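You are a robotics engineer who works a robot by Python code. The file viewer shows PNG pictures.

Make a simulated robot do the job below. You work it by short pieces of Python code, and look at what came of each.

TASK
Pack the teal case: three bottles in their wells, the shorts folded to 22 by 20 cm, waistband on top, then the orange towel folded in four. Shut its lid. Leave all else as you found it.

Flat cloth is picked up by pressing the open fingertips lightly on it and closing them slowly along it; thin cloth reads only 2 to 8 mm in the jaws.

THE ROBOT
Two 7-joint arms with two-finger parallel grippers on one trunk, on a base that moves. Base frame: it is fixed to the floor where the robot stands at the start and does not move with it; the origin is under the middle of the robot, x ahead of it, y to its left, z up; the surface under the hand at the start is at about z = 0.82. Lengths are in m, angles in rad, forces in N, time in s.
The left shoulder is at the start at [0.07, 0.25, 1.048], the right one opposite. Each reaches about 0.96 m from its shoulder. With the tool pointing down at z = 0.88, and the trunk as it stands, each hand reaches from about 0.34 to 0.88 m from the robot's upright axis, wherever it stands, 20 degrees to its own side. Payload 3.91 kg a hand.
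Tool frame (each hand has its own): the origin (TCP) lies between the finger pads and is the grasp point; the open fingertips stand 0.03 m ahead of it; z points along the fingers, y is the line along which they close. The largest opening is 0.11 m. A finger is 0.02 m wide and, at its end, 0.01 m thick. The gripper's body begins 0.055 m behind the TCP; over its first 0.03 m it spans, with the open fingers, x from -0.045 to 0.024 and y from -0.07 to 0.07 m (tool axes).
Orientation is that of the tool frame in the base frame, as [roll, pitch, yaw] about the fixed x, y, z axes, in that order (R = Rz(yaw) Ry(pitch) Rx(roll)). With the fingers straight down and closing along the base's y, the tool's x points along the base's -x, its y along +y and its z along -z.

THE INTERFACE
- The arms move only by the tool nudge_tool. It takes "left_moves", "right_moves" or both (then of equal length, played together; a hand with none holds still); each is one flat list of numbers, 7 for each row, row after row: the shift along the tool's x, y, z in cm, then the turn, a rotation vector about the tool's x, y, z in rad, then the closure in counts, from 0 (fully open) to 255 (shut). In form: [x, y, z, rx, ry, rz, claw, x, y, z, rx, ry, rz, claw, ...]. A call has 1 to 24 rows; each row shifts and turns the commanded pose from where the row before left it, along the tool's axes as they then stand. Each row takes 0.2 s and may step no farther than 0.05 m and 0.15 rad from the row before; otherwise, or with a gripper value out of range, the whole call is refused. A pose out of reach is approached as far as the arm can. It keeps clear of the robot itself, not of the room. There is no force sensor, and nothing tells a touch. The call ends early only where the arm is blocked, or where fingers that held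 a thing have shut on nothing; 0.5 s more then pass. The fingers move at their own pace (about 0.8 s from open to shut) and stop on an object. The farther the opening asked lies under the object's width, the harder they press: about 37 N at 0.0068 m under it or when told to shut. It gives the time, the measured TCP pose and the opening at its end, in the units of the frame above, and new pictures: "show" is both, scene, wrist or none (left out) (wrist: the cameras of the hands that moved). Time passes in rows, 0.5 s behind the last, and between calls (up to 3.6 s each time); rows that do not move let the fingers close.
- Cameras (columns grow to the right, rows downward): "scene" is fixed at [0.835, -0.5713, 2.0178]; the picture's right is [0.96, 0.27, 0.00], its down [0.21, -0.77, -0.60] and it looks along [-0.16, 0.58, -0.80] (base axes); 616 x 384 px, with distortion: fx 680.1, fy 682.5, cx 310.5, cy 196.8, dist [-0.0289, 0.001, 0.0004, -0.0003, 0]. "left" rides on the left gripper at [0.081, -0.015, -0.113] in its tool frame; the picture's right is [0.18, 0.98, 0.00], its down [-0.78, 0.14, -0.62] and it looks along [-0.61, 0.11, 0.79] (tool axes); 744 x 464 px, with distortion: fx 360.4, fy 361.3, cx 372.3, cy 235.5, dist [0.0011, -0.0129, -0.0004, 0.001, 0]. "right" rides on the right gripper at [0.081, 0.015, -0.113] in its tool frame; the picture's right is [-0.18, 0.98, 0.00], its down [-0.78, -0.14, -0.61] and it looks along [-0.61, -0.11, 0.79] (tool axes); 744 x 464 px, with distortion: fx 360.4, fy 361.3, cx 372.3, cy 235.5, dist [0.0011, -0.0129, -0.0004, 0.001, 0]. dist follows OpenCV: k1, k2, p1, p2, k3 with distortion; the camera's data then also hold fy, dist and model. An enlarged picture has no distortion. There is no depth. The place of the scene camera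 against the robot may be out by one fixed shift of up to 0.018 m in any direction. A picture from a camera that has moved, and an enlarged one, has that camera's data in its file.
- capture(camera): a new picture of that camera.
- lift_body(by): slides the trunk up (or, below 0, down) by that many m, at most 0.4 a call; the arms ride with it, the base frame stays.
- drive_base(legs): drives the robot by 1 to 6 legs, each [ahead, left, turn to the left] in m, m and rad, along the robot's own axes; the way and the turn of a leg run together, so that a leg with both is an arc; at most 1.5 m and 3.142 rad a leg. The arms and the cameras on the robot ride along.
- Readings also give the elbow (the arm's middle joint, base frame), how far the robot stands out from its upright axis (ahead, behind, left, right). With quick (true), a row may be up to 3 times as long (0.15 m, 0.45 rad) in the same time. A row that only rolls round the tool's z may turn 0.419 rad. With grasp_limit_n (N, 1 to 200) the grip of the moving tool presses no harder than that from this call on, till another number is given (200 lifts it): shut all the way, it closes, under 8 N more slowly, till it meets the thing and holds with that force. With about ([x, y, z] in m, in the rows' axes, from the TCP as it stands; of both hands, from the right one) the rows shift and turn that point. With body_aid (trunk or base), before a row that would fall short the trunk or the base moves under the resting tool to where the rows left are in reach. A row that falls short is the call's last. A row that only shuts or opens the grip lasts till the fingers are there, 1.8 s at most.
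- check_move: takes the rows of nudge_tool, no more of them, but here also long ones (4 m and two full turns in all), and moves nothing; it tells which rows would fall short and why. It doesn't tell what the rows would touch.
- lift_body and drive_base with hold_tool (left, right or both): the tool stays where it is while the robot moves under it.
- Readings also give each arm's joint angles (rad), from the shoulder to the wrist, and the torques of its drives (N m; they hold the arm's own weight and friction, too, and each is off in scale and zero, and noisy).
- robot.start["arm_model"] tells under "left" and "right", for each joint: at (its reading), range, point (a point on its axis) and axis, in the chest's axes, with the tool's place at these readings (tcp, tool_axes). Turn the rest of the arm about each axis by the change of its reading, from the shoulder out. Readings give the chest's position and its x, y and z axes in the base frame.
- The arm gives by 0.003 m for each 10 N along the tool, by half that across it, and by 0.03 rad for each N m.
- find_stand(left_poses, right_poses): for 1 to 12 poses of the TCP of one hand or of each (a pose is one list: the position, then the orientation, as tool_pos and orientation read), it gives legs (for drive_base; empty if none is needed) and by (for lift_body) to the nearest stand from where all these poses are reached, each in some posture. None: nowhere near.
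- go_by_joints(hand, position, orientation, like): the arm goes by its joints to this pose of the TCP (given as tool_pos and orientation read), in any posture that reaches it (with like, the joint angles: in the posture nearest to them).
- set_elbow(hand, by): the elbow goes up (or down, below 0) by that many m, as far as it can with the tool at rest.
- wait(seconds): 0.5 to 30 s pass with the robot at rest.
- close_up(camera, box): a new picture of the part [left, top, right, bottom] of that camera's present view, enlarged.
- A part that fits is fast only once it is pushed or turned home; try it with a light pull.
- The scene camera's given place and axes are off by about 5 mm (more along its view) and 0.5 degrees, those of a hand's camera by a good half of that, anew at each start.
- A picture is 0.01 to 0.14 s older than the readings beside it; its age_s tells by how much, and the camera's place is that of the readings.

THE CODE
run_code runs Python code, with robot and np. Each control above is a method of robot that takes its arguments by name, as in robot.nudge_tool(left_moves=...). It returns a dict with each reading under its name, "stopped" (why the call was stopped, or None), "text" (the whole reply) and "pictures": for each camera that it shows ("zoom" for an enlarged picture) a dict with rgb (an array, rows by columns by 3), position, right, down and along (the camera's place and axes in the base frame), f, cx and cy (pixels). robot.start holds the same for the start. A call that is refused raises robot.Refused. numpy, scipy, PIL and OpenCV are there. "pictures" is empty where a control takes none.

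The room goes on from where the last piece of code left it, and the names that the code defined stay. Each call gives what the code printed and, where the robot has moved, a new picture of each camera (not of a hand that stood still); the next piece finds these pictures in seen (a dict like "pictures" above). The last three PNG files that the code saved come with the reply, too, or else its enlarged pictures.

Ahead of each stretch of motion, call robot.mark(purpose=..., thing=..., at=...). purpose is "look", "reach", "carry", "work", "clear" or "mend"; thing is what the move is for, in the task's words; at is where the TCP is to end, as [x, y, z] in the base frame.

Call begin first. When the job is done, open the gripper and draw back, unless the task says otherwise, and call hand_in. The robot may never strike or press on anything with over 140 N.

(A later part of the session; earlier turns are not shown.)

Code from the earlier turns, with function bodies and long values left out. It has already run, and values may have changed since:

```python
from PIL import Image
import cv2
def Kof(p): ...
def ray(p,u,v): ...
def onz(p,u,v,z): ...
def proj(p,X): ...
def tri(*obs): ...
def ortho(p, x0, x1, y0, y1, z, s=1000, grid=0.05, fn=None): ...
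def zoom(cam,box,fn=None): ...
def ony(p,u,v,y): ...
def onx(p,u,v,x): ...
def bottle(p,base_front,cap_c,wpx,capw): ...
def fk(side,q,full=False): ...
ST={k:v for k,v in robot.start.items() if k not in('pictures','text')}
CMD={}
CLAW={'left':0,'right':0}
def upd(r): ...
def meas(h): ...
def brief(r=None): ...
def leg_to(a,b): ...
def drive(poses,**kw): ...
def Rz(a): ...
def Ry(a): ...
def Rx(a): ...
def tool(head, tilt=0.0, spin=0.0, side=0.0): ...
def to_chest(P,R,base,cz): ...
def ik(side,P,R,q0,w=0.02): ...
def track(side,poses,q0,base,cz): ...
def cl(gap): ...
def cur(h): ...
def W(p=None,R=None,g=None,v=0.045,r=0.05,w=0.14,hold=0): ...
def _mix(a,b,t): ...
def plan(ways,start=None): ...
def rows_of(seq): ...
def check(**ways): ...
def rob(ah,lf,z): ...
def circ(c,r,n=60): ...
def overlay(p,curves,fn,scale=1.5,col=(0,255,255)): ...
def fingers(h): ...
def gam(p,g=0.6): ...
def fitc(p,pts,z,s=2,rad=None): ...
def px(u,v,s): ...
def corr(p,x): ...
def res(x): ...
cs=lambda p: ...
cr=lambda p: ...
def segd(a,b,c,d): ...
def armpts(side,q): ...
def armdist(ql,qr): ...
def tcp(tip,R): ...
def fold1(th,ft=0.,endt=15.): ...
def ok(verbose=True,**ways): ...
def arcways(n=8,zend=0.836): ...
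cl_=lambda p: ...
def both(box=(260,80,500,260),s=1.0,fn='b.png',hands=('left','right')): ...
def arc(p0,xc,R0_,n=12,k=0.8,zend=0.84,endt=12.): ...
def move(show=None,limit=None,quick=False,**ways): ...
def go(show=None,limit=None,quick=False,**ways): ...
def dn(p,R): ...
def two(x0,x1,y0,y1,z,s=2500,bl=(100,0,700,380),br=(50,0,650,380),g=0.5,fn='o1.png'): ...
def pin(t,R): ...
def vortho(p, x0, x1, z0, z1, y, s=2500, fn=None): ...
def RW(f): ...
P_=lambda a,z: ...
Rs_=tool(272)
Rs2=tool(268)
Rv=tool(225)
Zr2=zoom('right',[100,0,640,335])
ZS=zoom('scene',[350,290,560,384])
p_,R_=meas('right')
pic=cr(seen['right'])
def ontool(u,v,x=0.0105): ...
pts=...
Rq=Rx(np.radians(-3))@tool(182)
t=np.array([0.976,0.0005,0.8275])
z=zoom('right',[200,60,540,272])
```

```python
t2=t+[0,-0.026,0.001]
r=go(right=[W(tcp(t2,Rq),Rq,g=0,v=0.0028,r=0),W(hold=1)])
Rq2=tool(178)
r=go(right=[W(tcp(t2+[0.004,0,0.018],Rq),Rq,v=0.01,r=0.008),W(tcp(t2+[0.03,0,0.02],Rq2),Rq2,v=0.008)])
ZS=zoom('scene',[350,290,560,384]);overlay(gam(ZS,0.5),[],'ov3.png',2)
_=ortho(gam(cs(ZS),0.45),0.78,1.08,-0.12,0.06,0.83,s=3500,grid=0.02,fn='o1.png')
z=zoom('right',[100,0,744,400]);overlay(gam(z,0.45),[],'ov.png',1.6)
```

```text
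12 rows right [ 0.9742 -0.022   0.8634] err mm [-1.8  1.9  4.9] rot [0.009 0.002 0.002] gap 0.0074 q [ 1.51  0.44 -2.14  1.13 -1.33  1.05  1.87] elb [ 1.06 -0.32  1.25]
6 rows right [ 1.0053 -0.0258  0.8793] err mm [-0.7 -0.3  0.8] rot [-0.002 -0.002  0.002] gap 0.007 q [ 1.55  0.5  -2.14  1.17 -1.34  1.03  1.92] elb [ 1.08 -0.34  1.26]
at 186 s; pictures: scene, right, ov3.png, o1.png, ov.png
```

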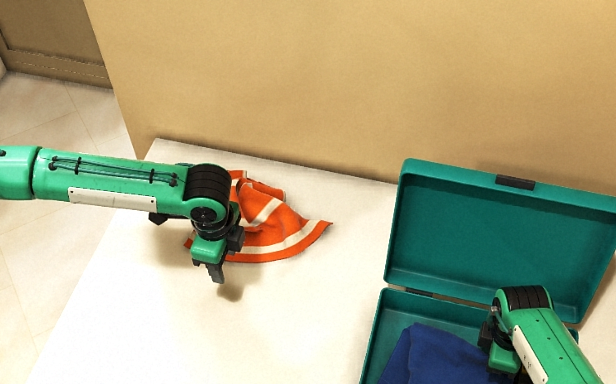

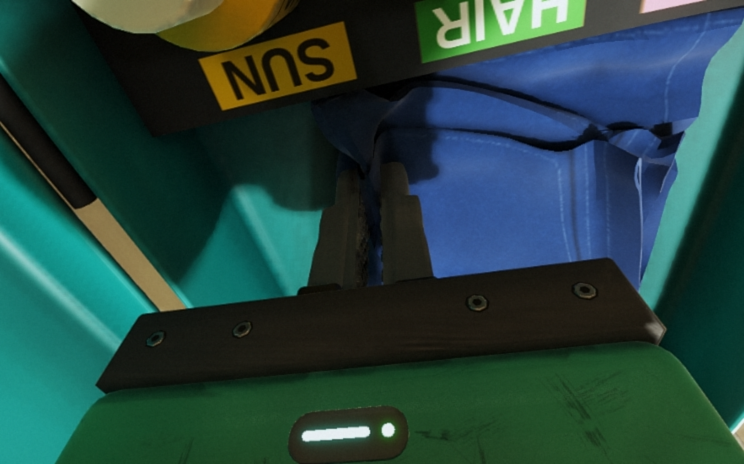

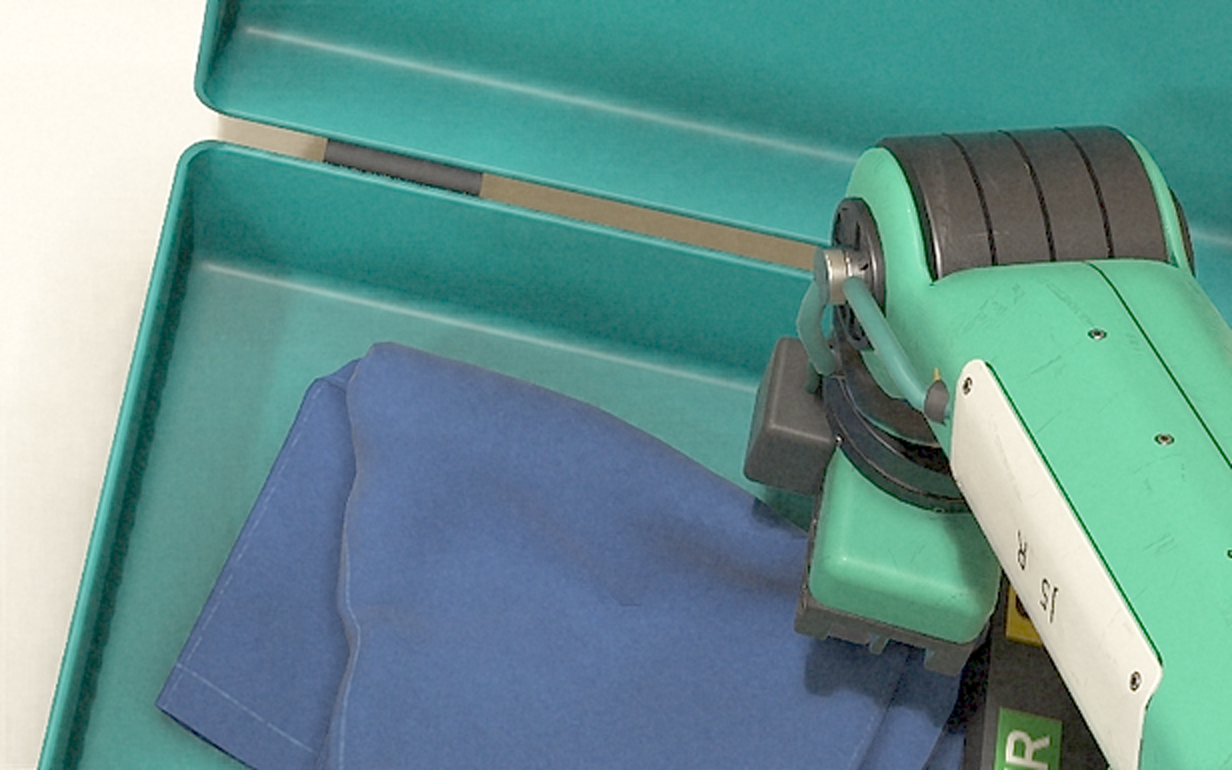

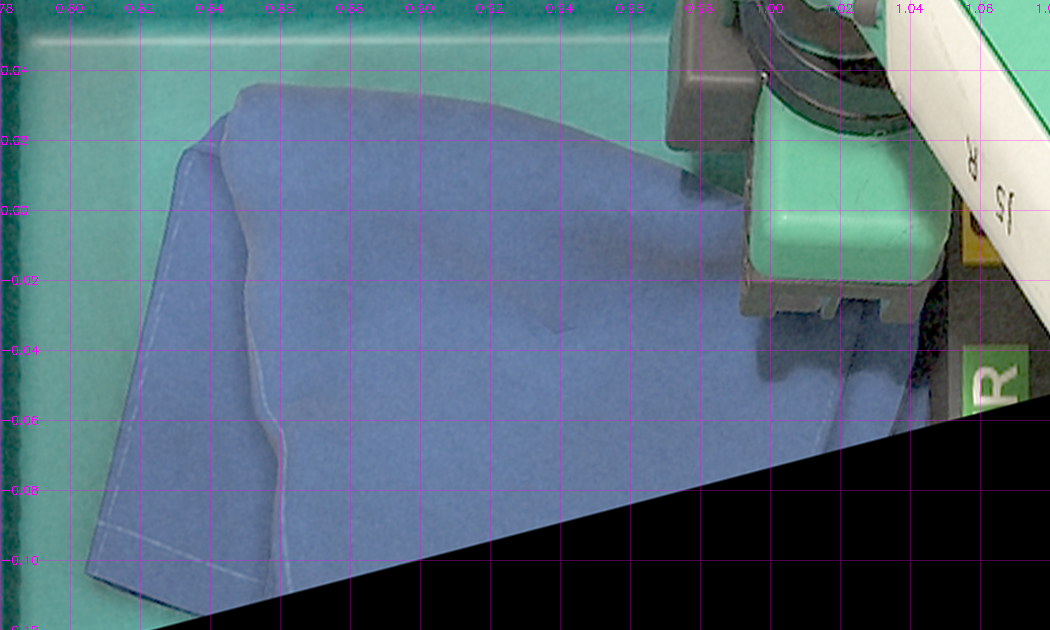

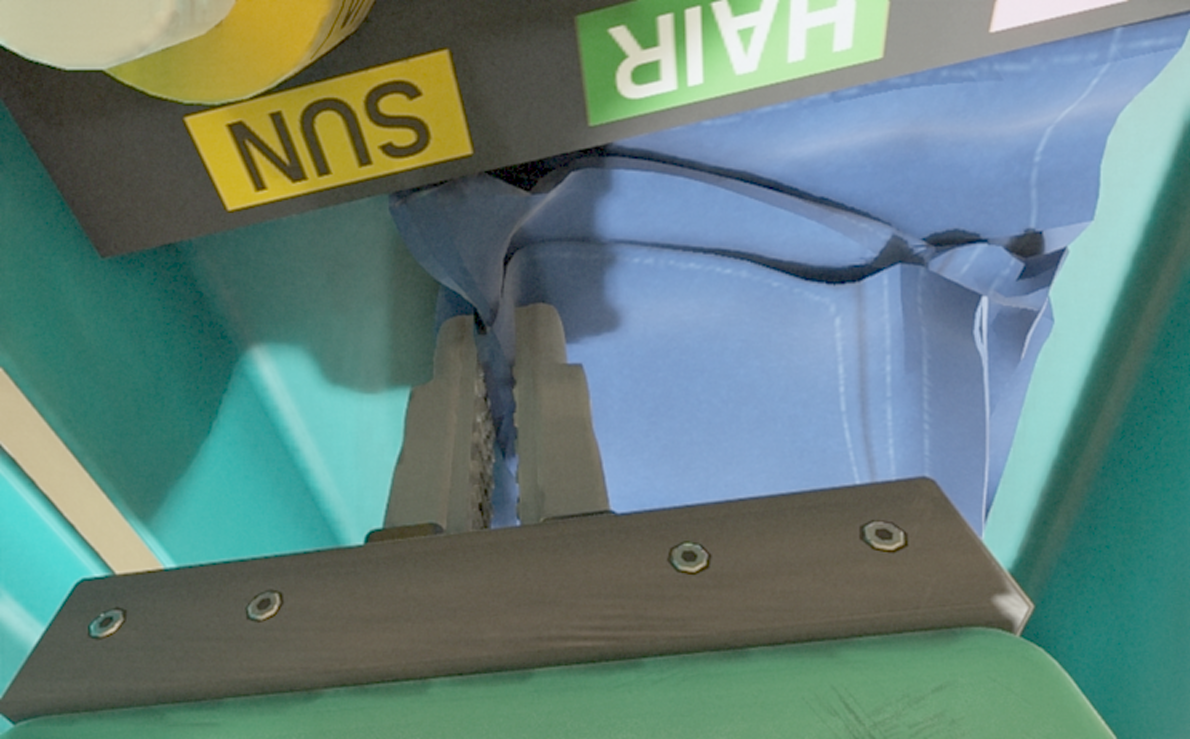

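```python
print(CMD, CLAW)
brief()
p=zoom('scene',[300,100,520,240])
print(p['rgb'].shape)
```

```text
{'left': (array([ 0.5 , -0.02,  1.  ]), array([[-1.,  0.,  0.],
       [ 0.,  1.,  0.],
       [ 0.,  0., -1.]])), 'right': (array([ 1.006 , -0.0255,  0.8785]), array([[ 9.99390827e-01, -3.48994967e-02,  4.34819078e-19],
       [-3.48994967e-02, -9.99390827e-01, -6.33119387e-18],
       [ 4.84727274e-19,  1.53426446e-17, -1.00000000e+00]]))} {'left': np.float64(139.0909090909091), 'right': np.float64(255.0)}
left [0.4993, -0.0201, 0.9994] [3.136, 0.003, 3.142] gap 0.0492 q [1.501, 0.82, -1.709, 1.85, 1.464, -1.396, -0.234] elb [0.1479, -0.1301, 1.2562]
right [1.0053, -0.0258, 0.8793] [3.14, -0.002, -0.033] gap 0.007 q [1.546, 0.503, -2.143, 1.171, -1.344, 1.028, 1.92] elb [1.0842, -0.3399, 1.2601]
t 185.7 base [0.5501, -0.6281, 1.277] chest [0.551, -0.6194, 1.2789] out [0.77, 0.29, 0.6, 0.51] stopped None
(385, 616, 3)
at 186 s; pictures: 246_zoom.png
```

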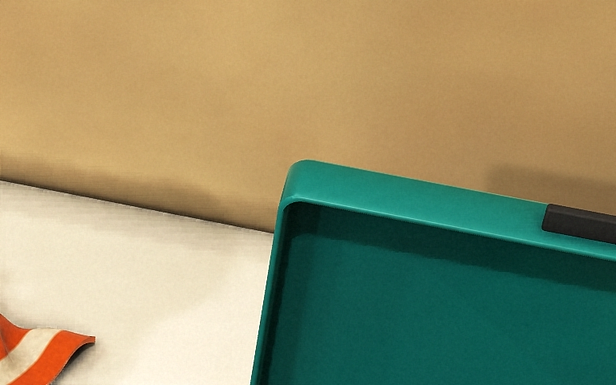

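```python
r=robot.capture(camera='scene');S=r['pictures']['scene']
Image.fromarray(cv2.resize(S['rgb'],None,fx=2,fy=2,interpolation=cv2.INTER_CUBIC)).save('s.png')
print(proj(cs(S),np.array([[0.78,-0.21,0.83],[1.14,0.06,0.83],[0.78,0.06,0.83],[1.14,-0.21,0.83]])))
p=zoom('scene',[360,220,580,384])
ortho(gam(cs(p),0.7),0.76,1.16,-0.26,0.10,0.83,s=2000,grid=0.05,fn='o.png')
r=robot.capture(camera='right');Image.fromarray(gam(r['pictures']['right'],0.6)['rgb']).save('r.png')
```

```text
[[349.95961029 438.75541938]
 [570.90960474 345.78075201]
 [381.30858735 302.59699966]
 [564.01624416 494.24804162]]
at 186 s; pictures: s.png, o.png, r.png
```

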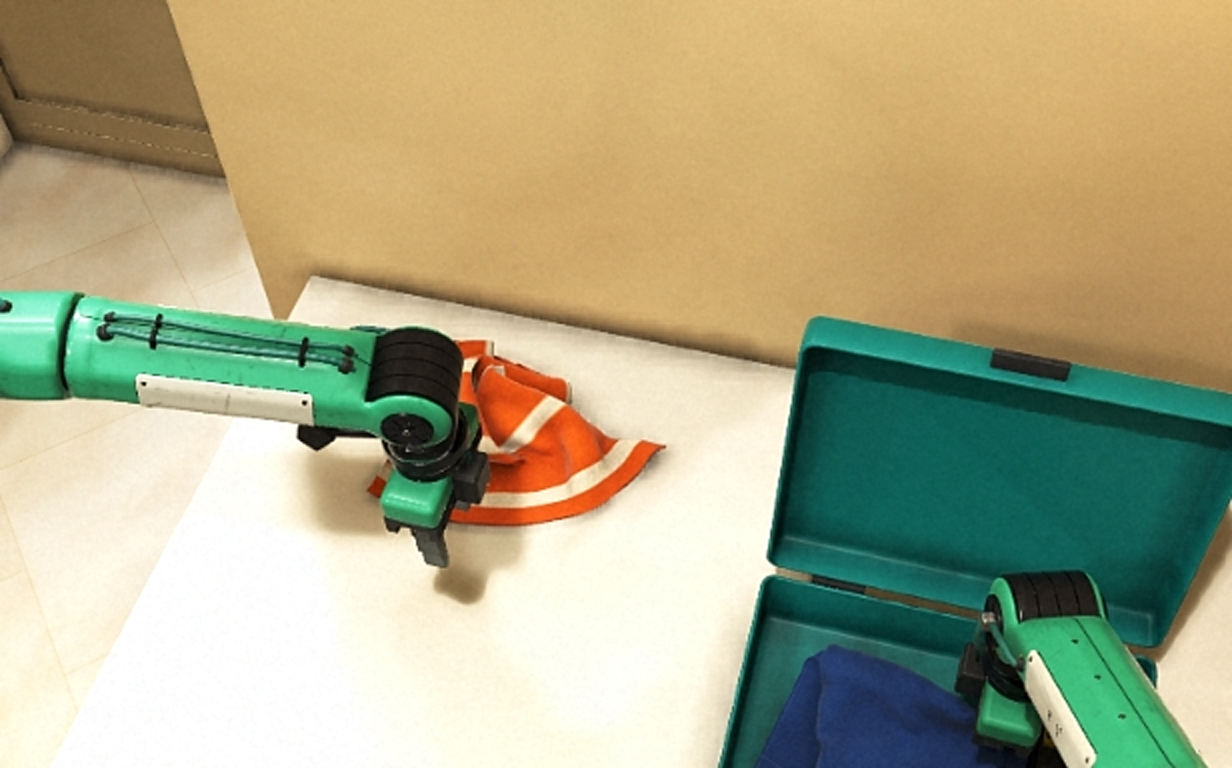

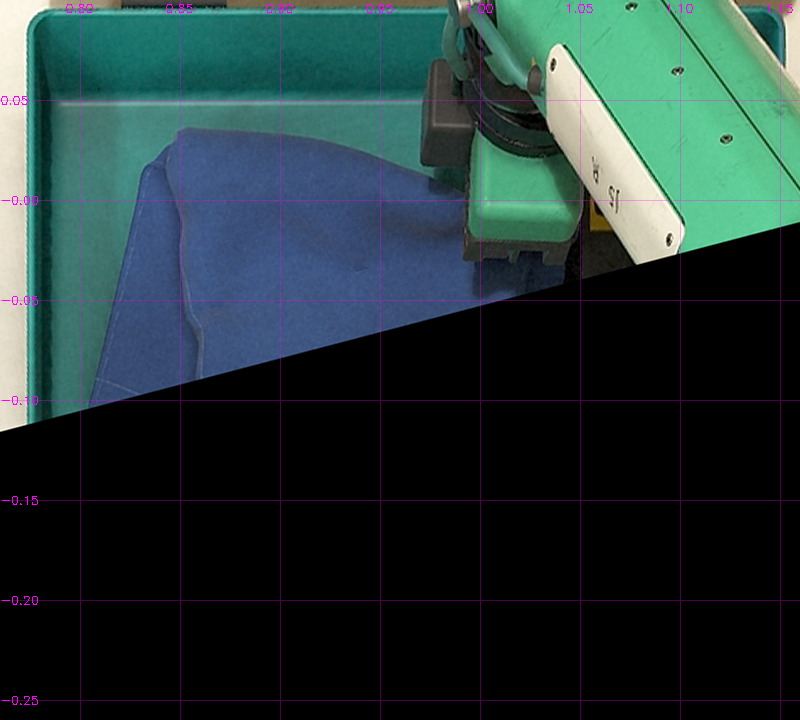

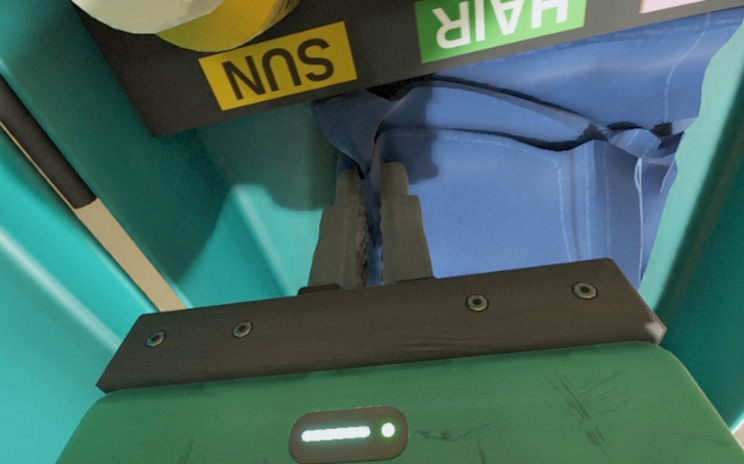

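```python
r=robot.capture(camera='left');L=r['pictures']['left'];Image.fromarray(gam(L,0.6)['rgb']).save('l.png')
Zl=zoom('left',[250,0,600,220]);Zr=zoom('right',[200,0,744,340])
a=ortho(gam(cl_(Zl),0.5),0.76,1.10,-0.24,0.08,0.83,s=2000,grid=0.02)
b=ortho(gam(cr(Zr),0.6),0.76,1.10,-0.24,0.08,0.83,s=2000,grid=0.02)
Image.fromarray(np.hstack([a,b])).save('o.png')
```

```text
at 186 s; pictures: l.png, o.png
```

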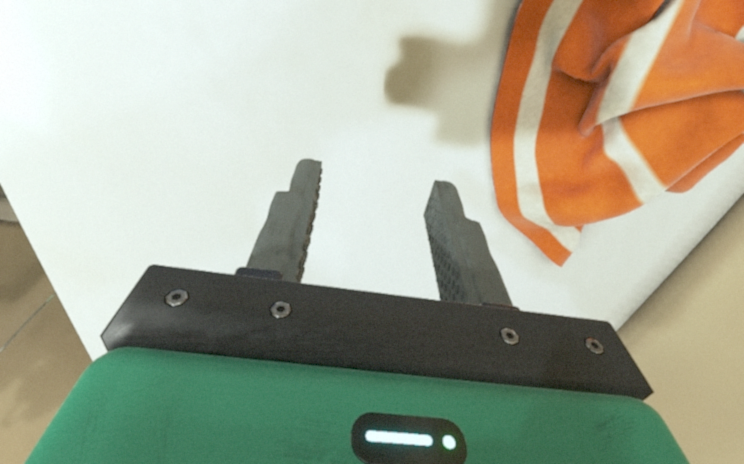

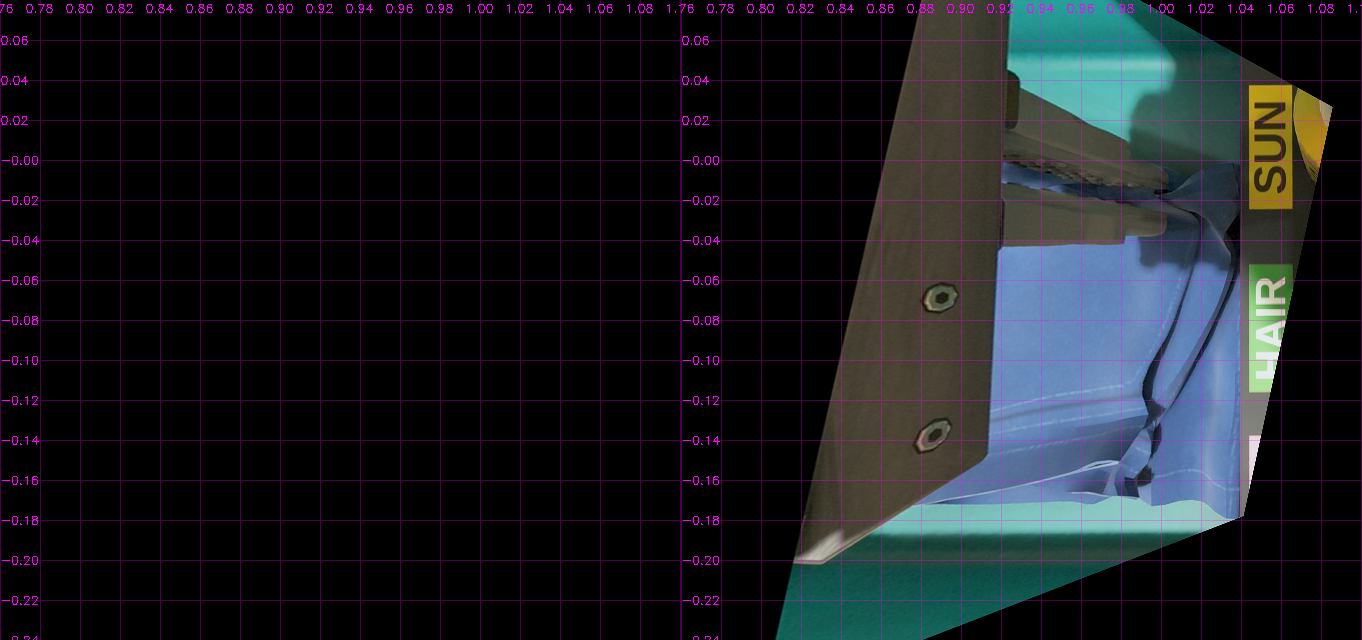

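```python
p0=CMD['right'][0].copy()
p1=p0+[0.0,0.035,-0.006]
robot.mark(purpose='work',thing='the shorts',at=list(map(float,p1)))
go(right=[W(p1,Rq2,v=0.008)])
p=zoom('scene',[360,220,580,384]);Zr=zoom('right',[200,0,744,340])
a=ortho(gam(cs(p),0.7),0.76,1.10,-0.24,0.08,0.83,s=2000,grid=0.02)
b=ortho(gam(cr(Zr),0.6),0.76,1.10,-0.24,0.08,0.83,s=2000,grid=0.02)
Image.fromarray(np.hstack([a,b])).save('o.png')
```

```text
6 rows right [1.0056 0.0086 0.8733] err mm [-0.4 -0.9  0.8] rot [-0.006 -0.002  0.002] gap 0.007 q [ 1.49  0.42 -2.1   0.98 -1.3   1.07  1.83] elb [ 1.06 -0.32  1.24]
at 187 s; pictures: scene, right, o.png
```

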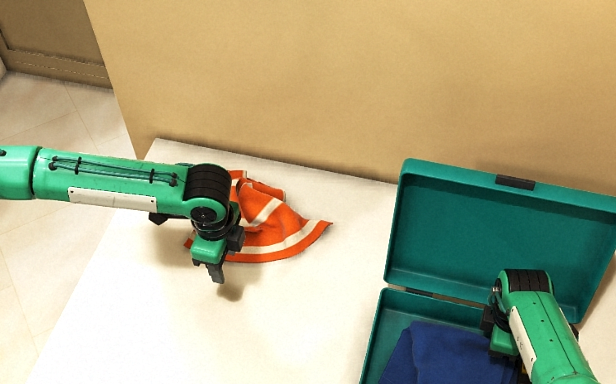

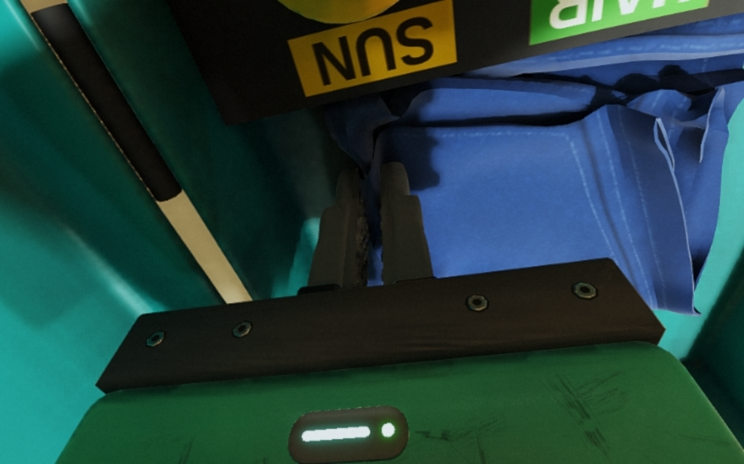

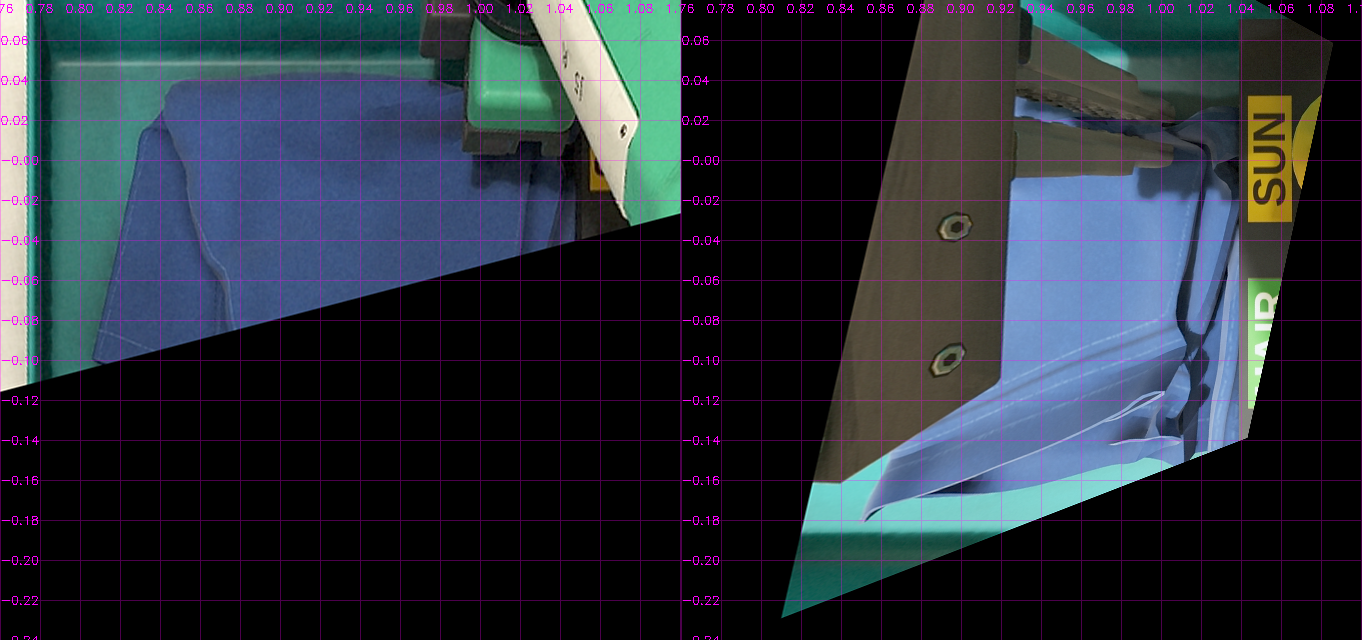

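```python
p0=CMD['right'][0].copy()
pa=np.array([1.002,0.002,0.864]);pb=np.array([1.002,0.010,0.872]);pc=np.array([0.995,0.008,0.94]);pd=np.array([0.84,-0.07,1.03])
robot.mark(purpose='clear',thing='the shorts',at=list(map(float,pd)))
go(right=[W(pa,Rq2,v=0.006),W(pa+[0,0.002,0],Rq2,g=0.022,hold=1),W(pb,Rq2,g=0.024,v=0.005),W(pc,Rq2,g=0.03,v=0.025),W(pd,tool(195),g=0.04)])
Zr=zoom('right',[100,0,700,374])
ortho(gam(cr(Zr),0.6),0.76,1.10,-0.24,0.08,0.83,s=3000,grid=0.02,fn='o.png');
```

```text
13 rows right [ 0.8385 -0.0711  1.0311] err mm [-1.5 -1.1  1.1] rot [-0.002 -0.006  0.003] gap 0.0403 q [ 1.83  0.44 -2.09  1.63 -1.35  1.17  2.09] elb [ 1.06 -0.33  1.37]
at 190 s; pictures: scene, right, o.png
```

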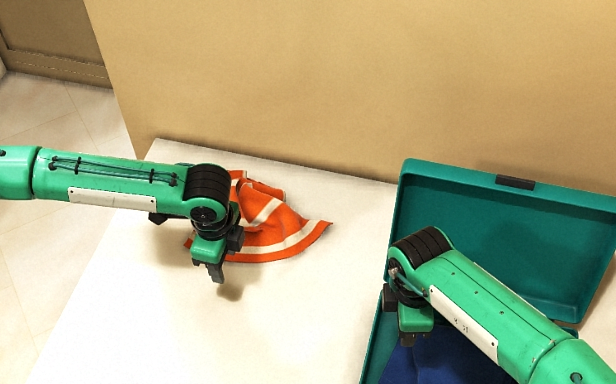

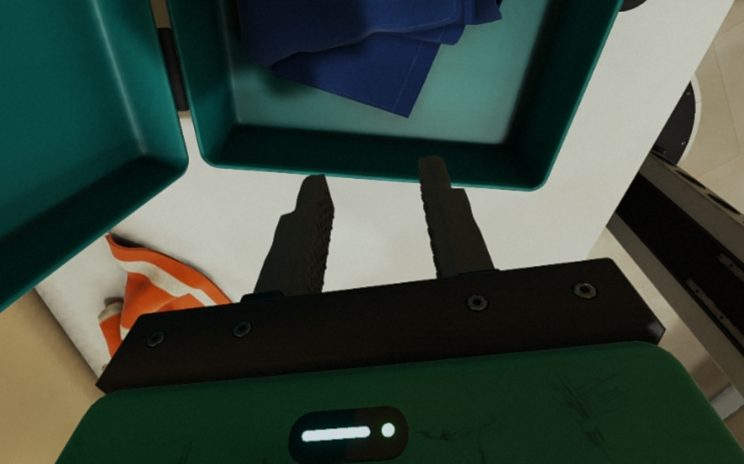

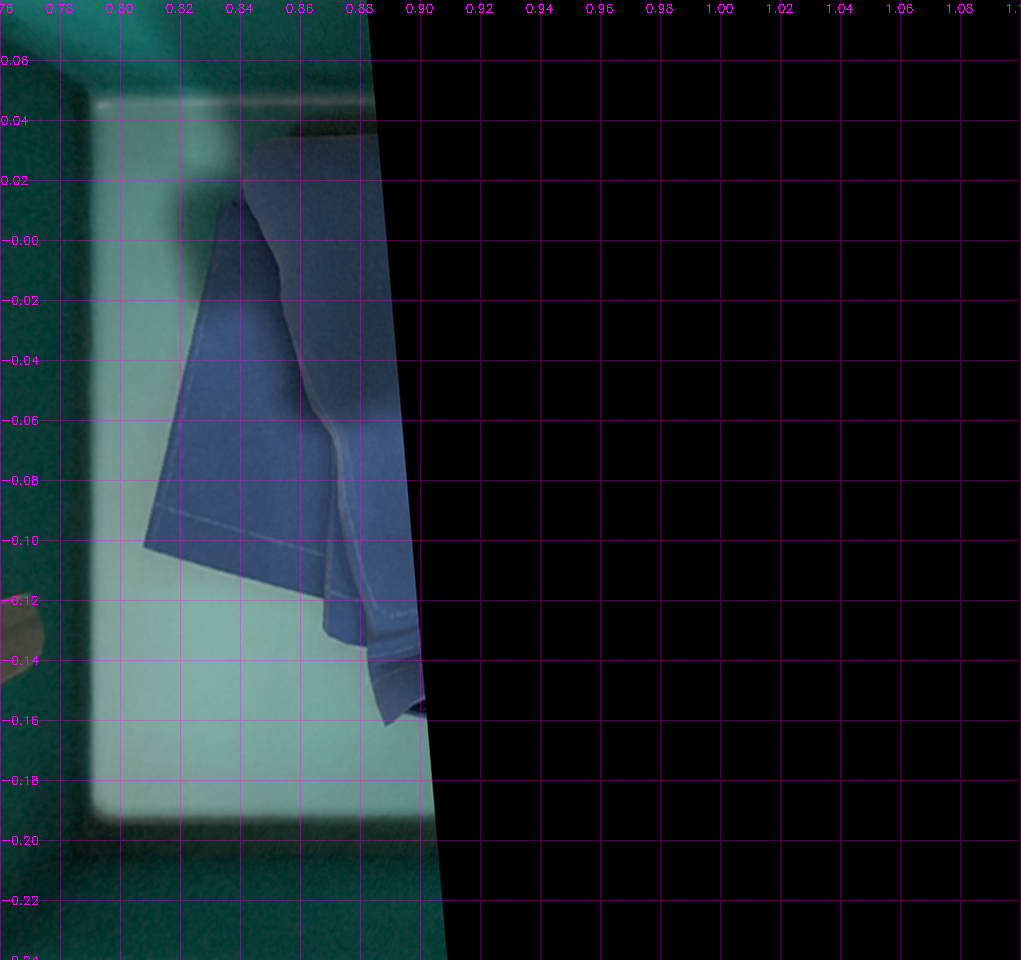

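```python
Rf=tool(258)
pe=np.array([0.829,-0.074,0.935])
robot.mark(purpose='reach',thing='the shorts',at=[0.829,-0.074,0.853])
go(right=[W(pe,Rf,g=0.033)])
Zr=zoom('right',[180,0,600,262])
ortho(gam(cr(Zr),0.6),0.76,0.94,-0.16,0.04,0.826,s=4000,grid=0.02,fn='o.png');
```

```text
9 rows right [ 0.8285 -0.0749  0.9358] err mm [-0.5 -0.9  0.8] rot [-0.002 -0.002  0.006] gap 0.0343 q [ 1.66  0.41 -2.09  1.58 -1.49  1.08  1.03] elb [ 1.06 -0.32  1.3 ]
at 192 s; pictures: scene, right, o.png
```

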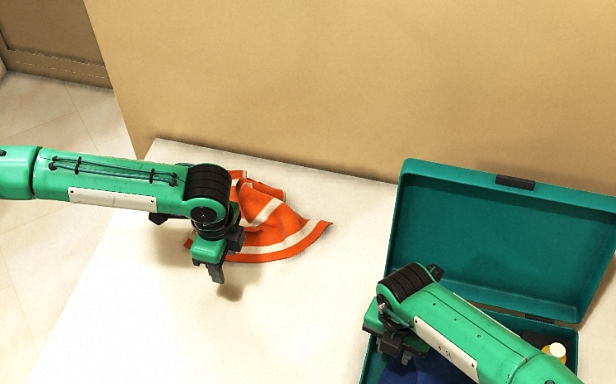

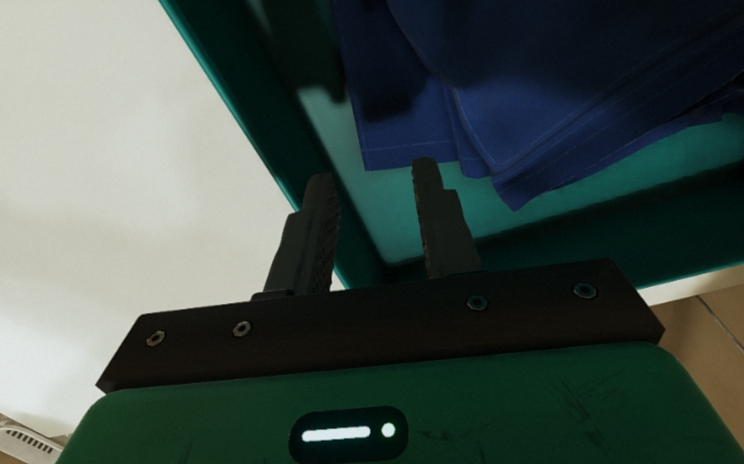

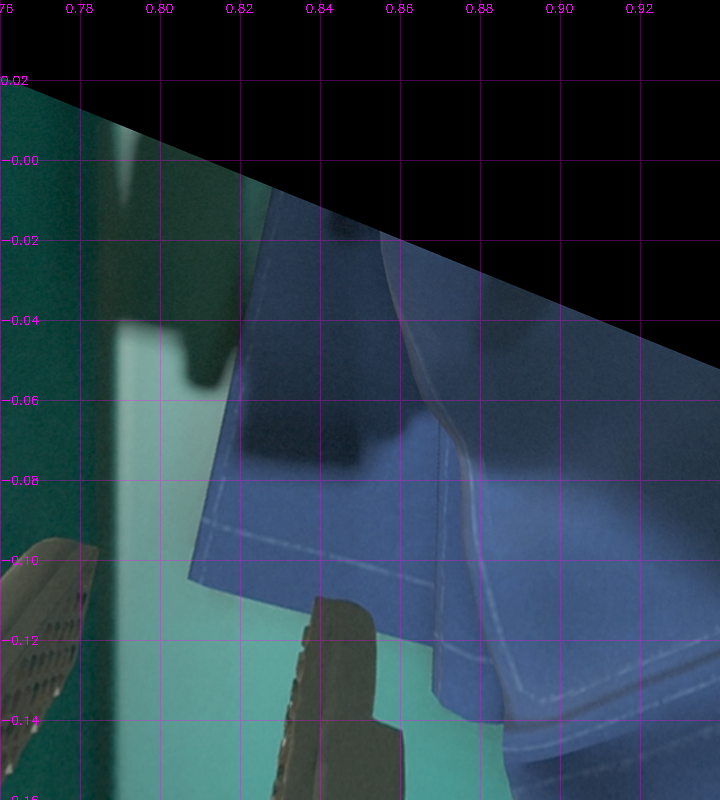

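```python
u=np.array([np.cos(np.radians(-12)),np.sin(np.radians(-12)),0])
pf=np.array([0.8275,-0.074,0.851])
robot.mark(purpose='reach',thing='the shorts',at=list(map(float,pf)))
go(right=[W(pf+[0,0,0.012],Rf,g=0.033,v=0.025),W(pf,Rf,g=0.033,v=0.006)])
print(Rf[:,1])
pg=pf+u*0.015
robot.mark(purpose='work',thing='the shorts',at=list(map(float,pg)))
ws=[W(pf+u*0.015*k/7,Rf,g=0.033*(1-k/7)) for k in range(1,8)]
ws[-1]['hold']=1
go(right=ws)
Zr=zoom('right',[230,60,530,250]);Image.fromarray(gam(Zr,0.5)['rgb']).save('r.png')
```

```text
7 rows right [ 0.8262 -0.0745  0.8553] err mm [-1.3 -0.5  4.3] rot [-0.003 -0.006  0.002] gap 0.0344 q [ 1.52  0.36 -2.13  1.47 -1.57  1.    1.03] elb [ 1.04 -0.3   1.25]
[ 0.9781476  -0.20791169  0.        ]
2 rows right [ 0.8385 -0.0766  0.8558] err mm [-3.7  0.5  4.8] rot [0.003 0.001 0.004] gap 0.0022 q [ 1.52  0.39 -2.13  1.48 -1.57  0.99  1.01] elb [ 1.05 -0.31  1.25]
at 195 s; pictures: scene, right, r.png
```

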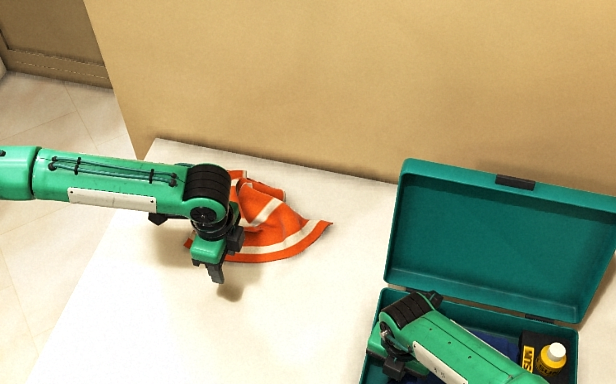

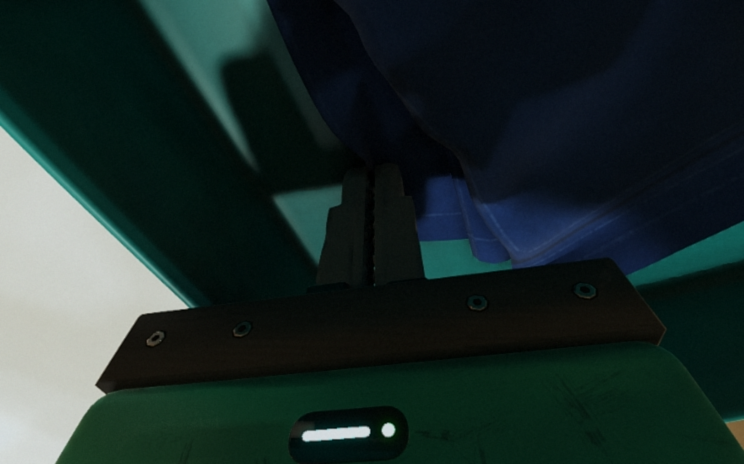

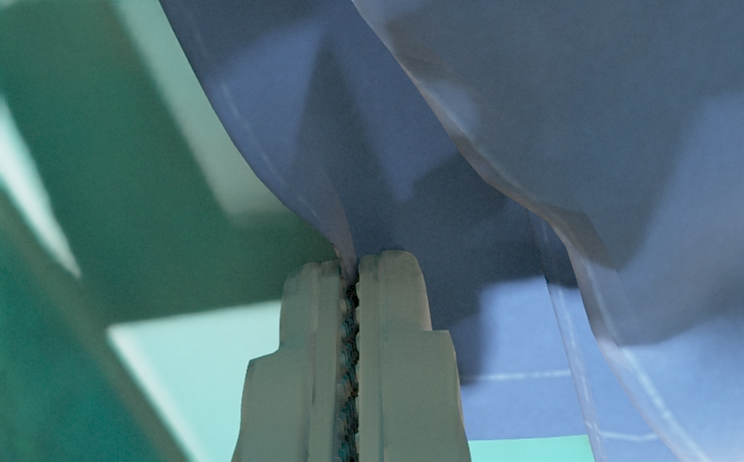

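```python
ws=[]
tip0=np.array([0.842,-0.077,0.824]);tip1=np.array([0.888,-0.068,0.843])
for th in np.linspace(0,np.pi,9)[1:]:
    f=th/np.pi
    R=Ry(np.radians(22*f))@tool(258+20*f)
    tp=tip0+(tip1-tip0)*(1-np.cos(th))/2; tp[2]=0.824+(0.843-0.824)*f+0.022*np.sin(th)
    ws.append(W(tcp(tp,R),R,v=0.012,r=0.2,w=0.08))
robot.mark(purpose='work',thing='the shorts',at=list(map(float,ws[-1]['p'])))
go(right=ws)
Rf2=ws[-1]['R']
Zr=zoom('right',[130,0,630,310]);Image.fromarray(gam(Zr,0.5)['rgb']).save('r.png')
p=zoom('scene',[330,280,500,384]);Image.fromarray(gam(p,0.6)['rgb']).save('s.png')
```

```text
9 rows right [ 0.8985 -0.069   0.872 ] err mm [-0.7 -1.   1.2] rot [-0.001 -0.004  0.001] gap 0.002 q [ 1.4   0.61 -1.9   1.36 -1.23  0.97  0.15] elb [ 1.11 -0.37  1.21]
at 197 s; pictures: scene, right, r.png, s.png
```

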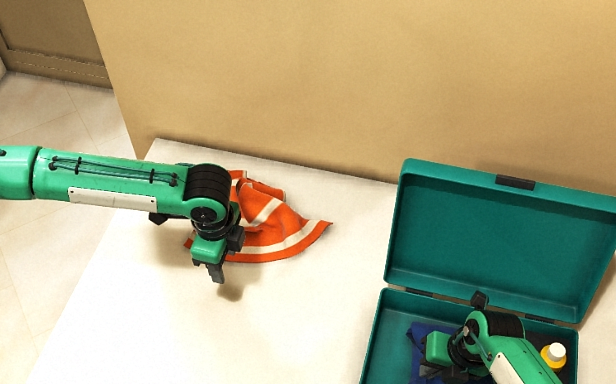

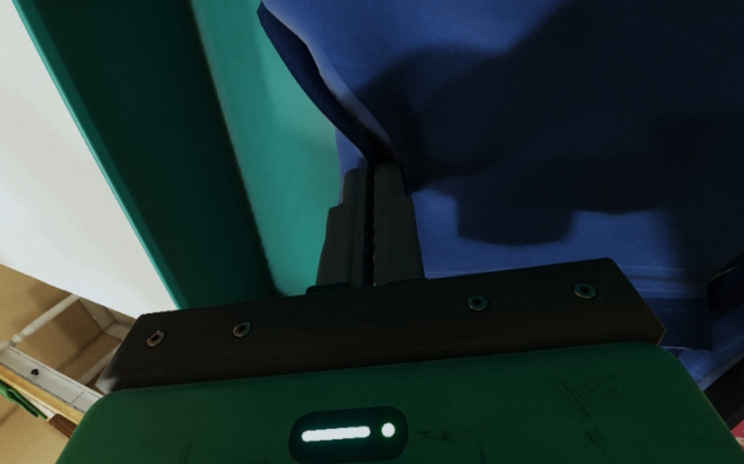

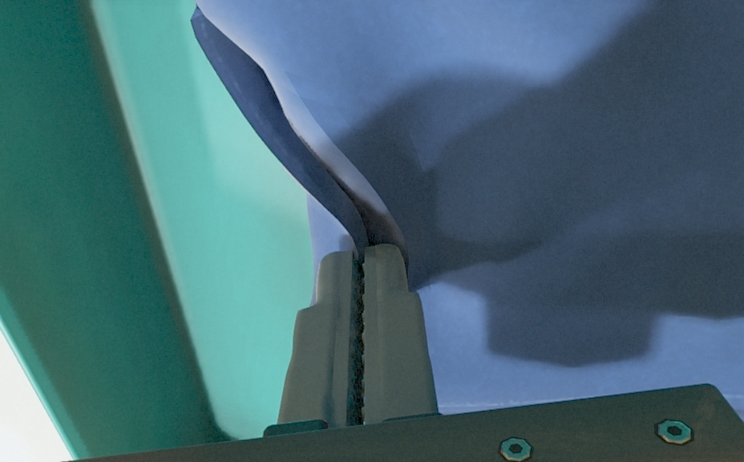

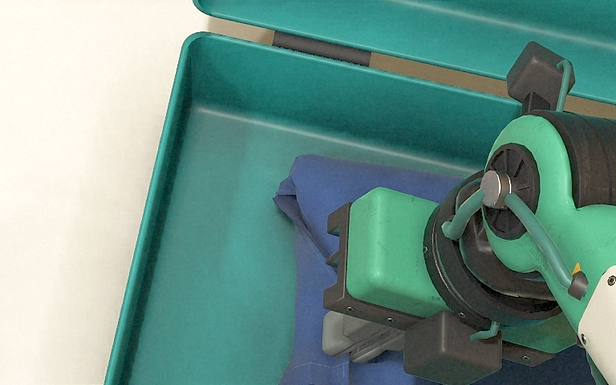

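```python
R3=Ry(np.radians(8))@tool(278);R4=tool(278)
ta=np.array([0.889,-0.068,0.831]);tb=np.array([0.899,-0.067,0.833]);tc=np.array([0.912,-0.066,0.834]);td=np.array([0.895,-0.08,0.895])
robot.mark(purpose='work',thing='the shorts',at=list(map(float,tcp(tc,R4))))
go(right=[W(tcp(ta,R3),R3,v=0.006,w=0.08,r=0),W(tcp(tb,R4),R4,g=0.016,v=0.004,w=0.08,r=0),W(tcp(tc,R4),R4,g=0.016,v=0.006,r=0.005),W(tcp(tc+[0,0,0.025],R4),R4,v=0.015,r=0.01),W(tcp(td,R4),R4,g=0.016,v=0.025)])
Zr=zoom('right',[130,0,700,355]);Image.fromarray(gam(Zr,0.5)['rgb']).save('r.png')
p=zoom('scene',[360,280,530,384]);Image.fromarray(gam(p,0.6)['rgb']).save('s.png')
ortho(gam(cr(Zr),0.6),0.78,1.08,-0.22,0.06,0.832,s=2500,grid=0.02,fn='o.png');
```

```text
15 rows right [ 0.8942 -0.0805  0.9266] err mm [-0.8 -0.5  1.6] rot [-0.002  0.001 -0.001] gap 0.0157 q [ 1.65  0.52 -2.11  1.57 -1.49  1.07  0.57] elb [ 1.09 -0.35  1.3 ]
at 200 s; pictures: scene, right, r.png, s.png, o.png
```

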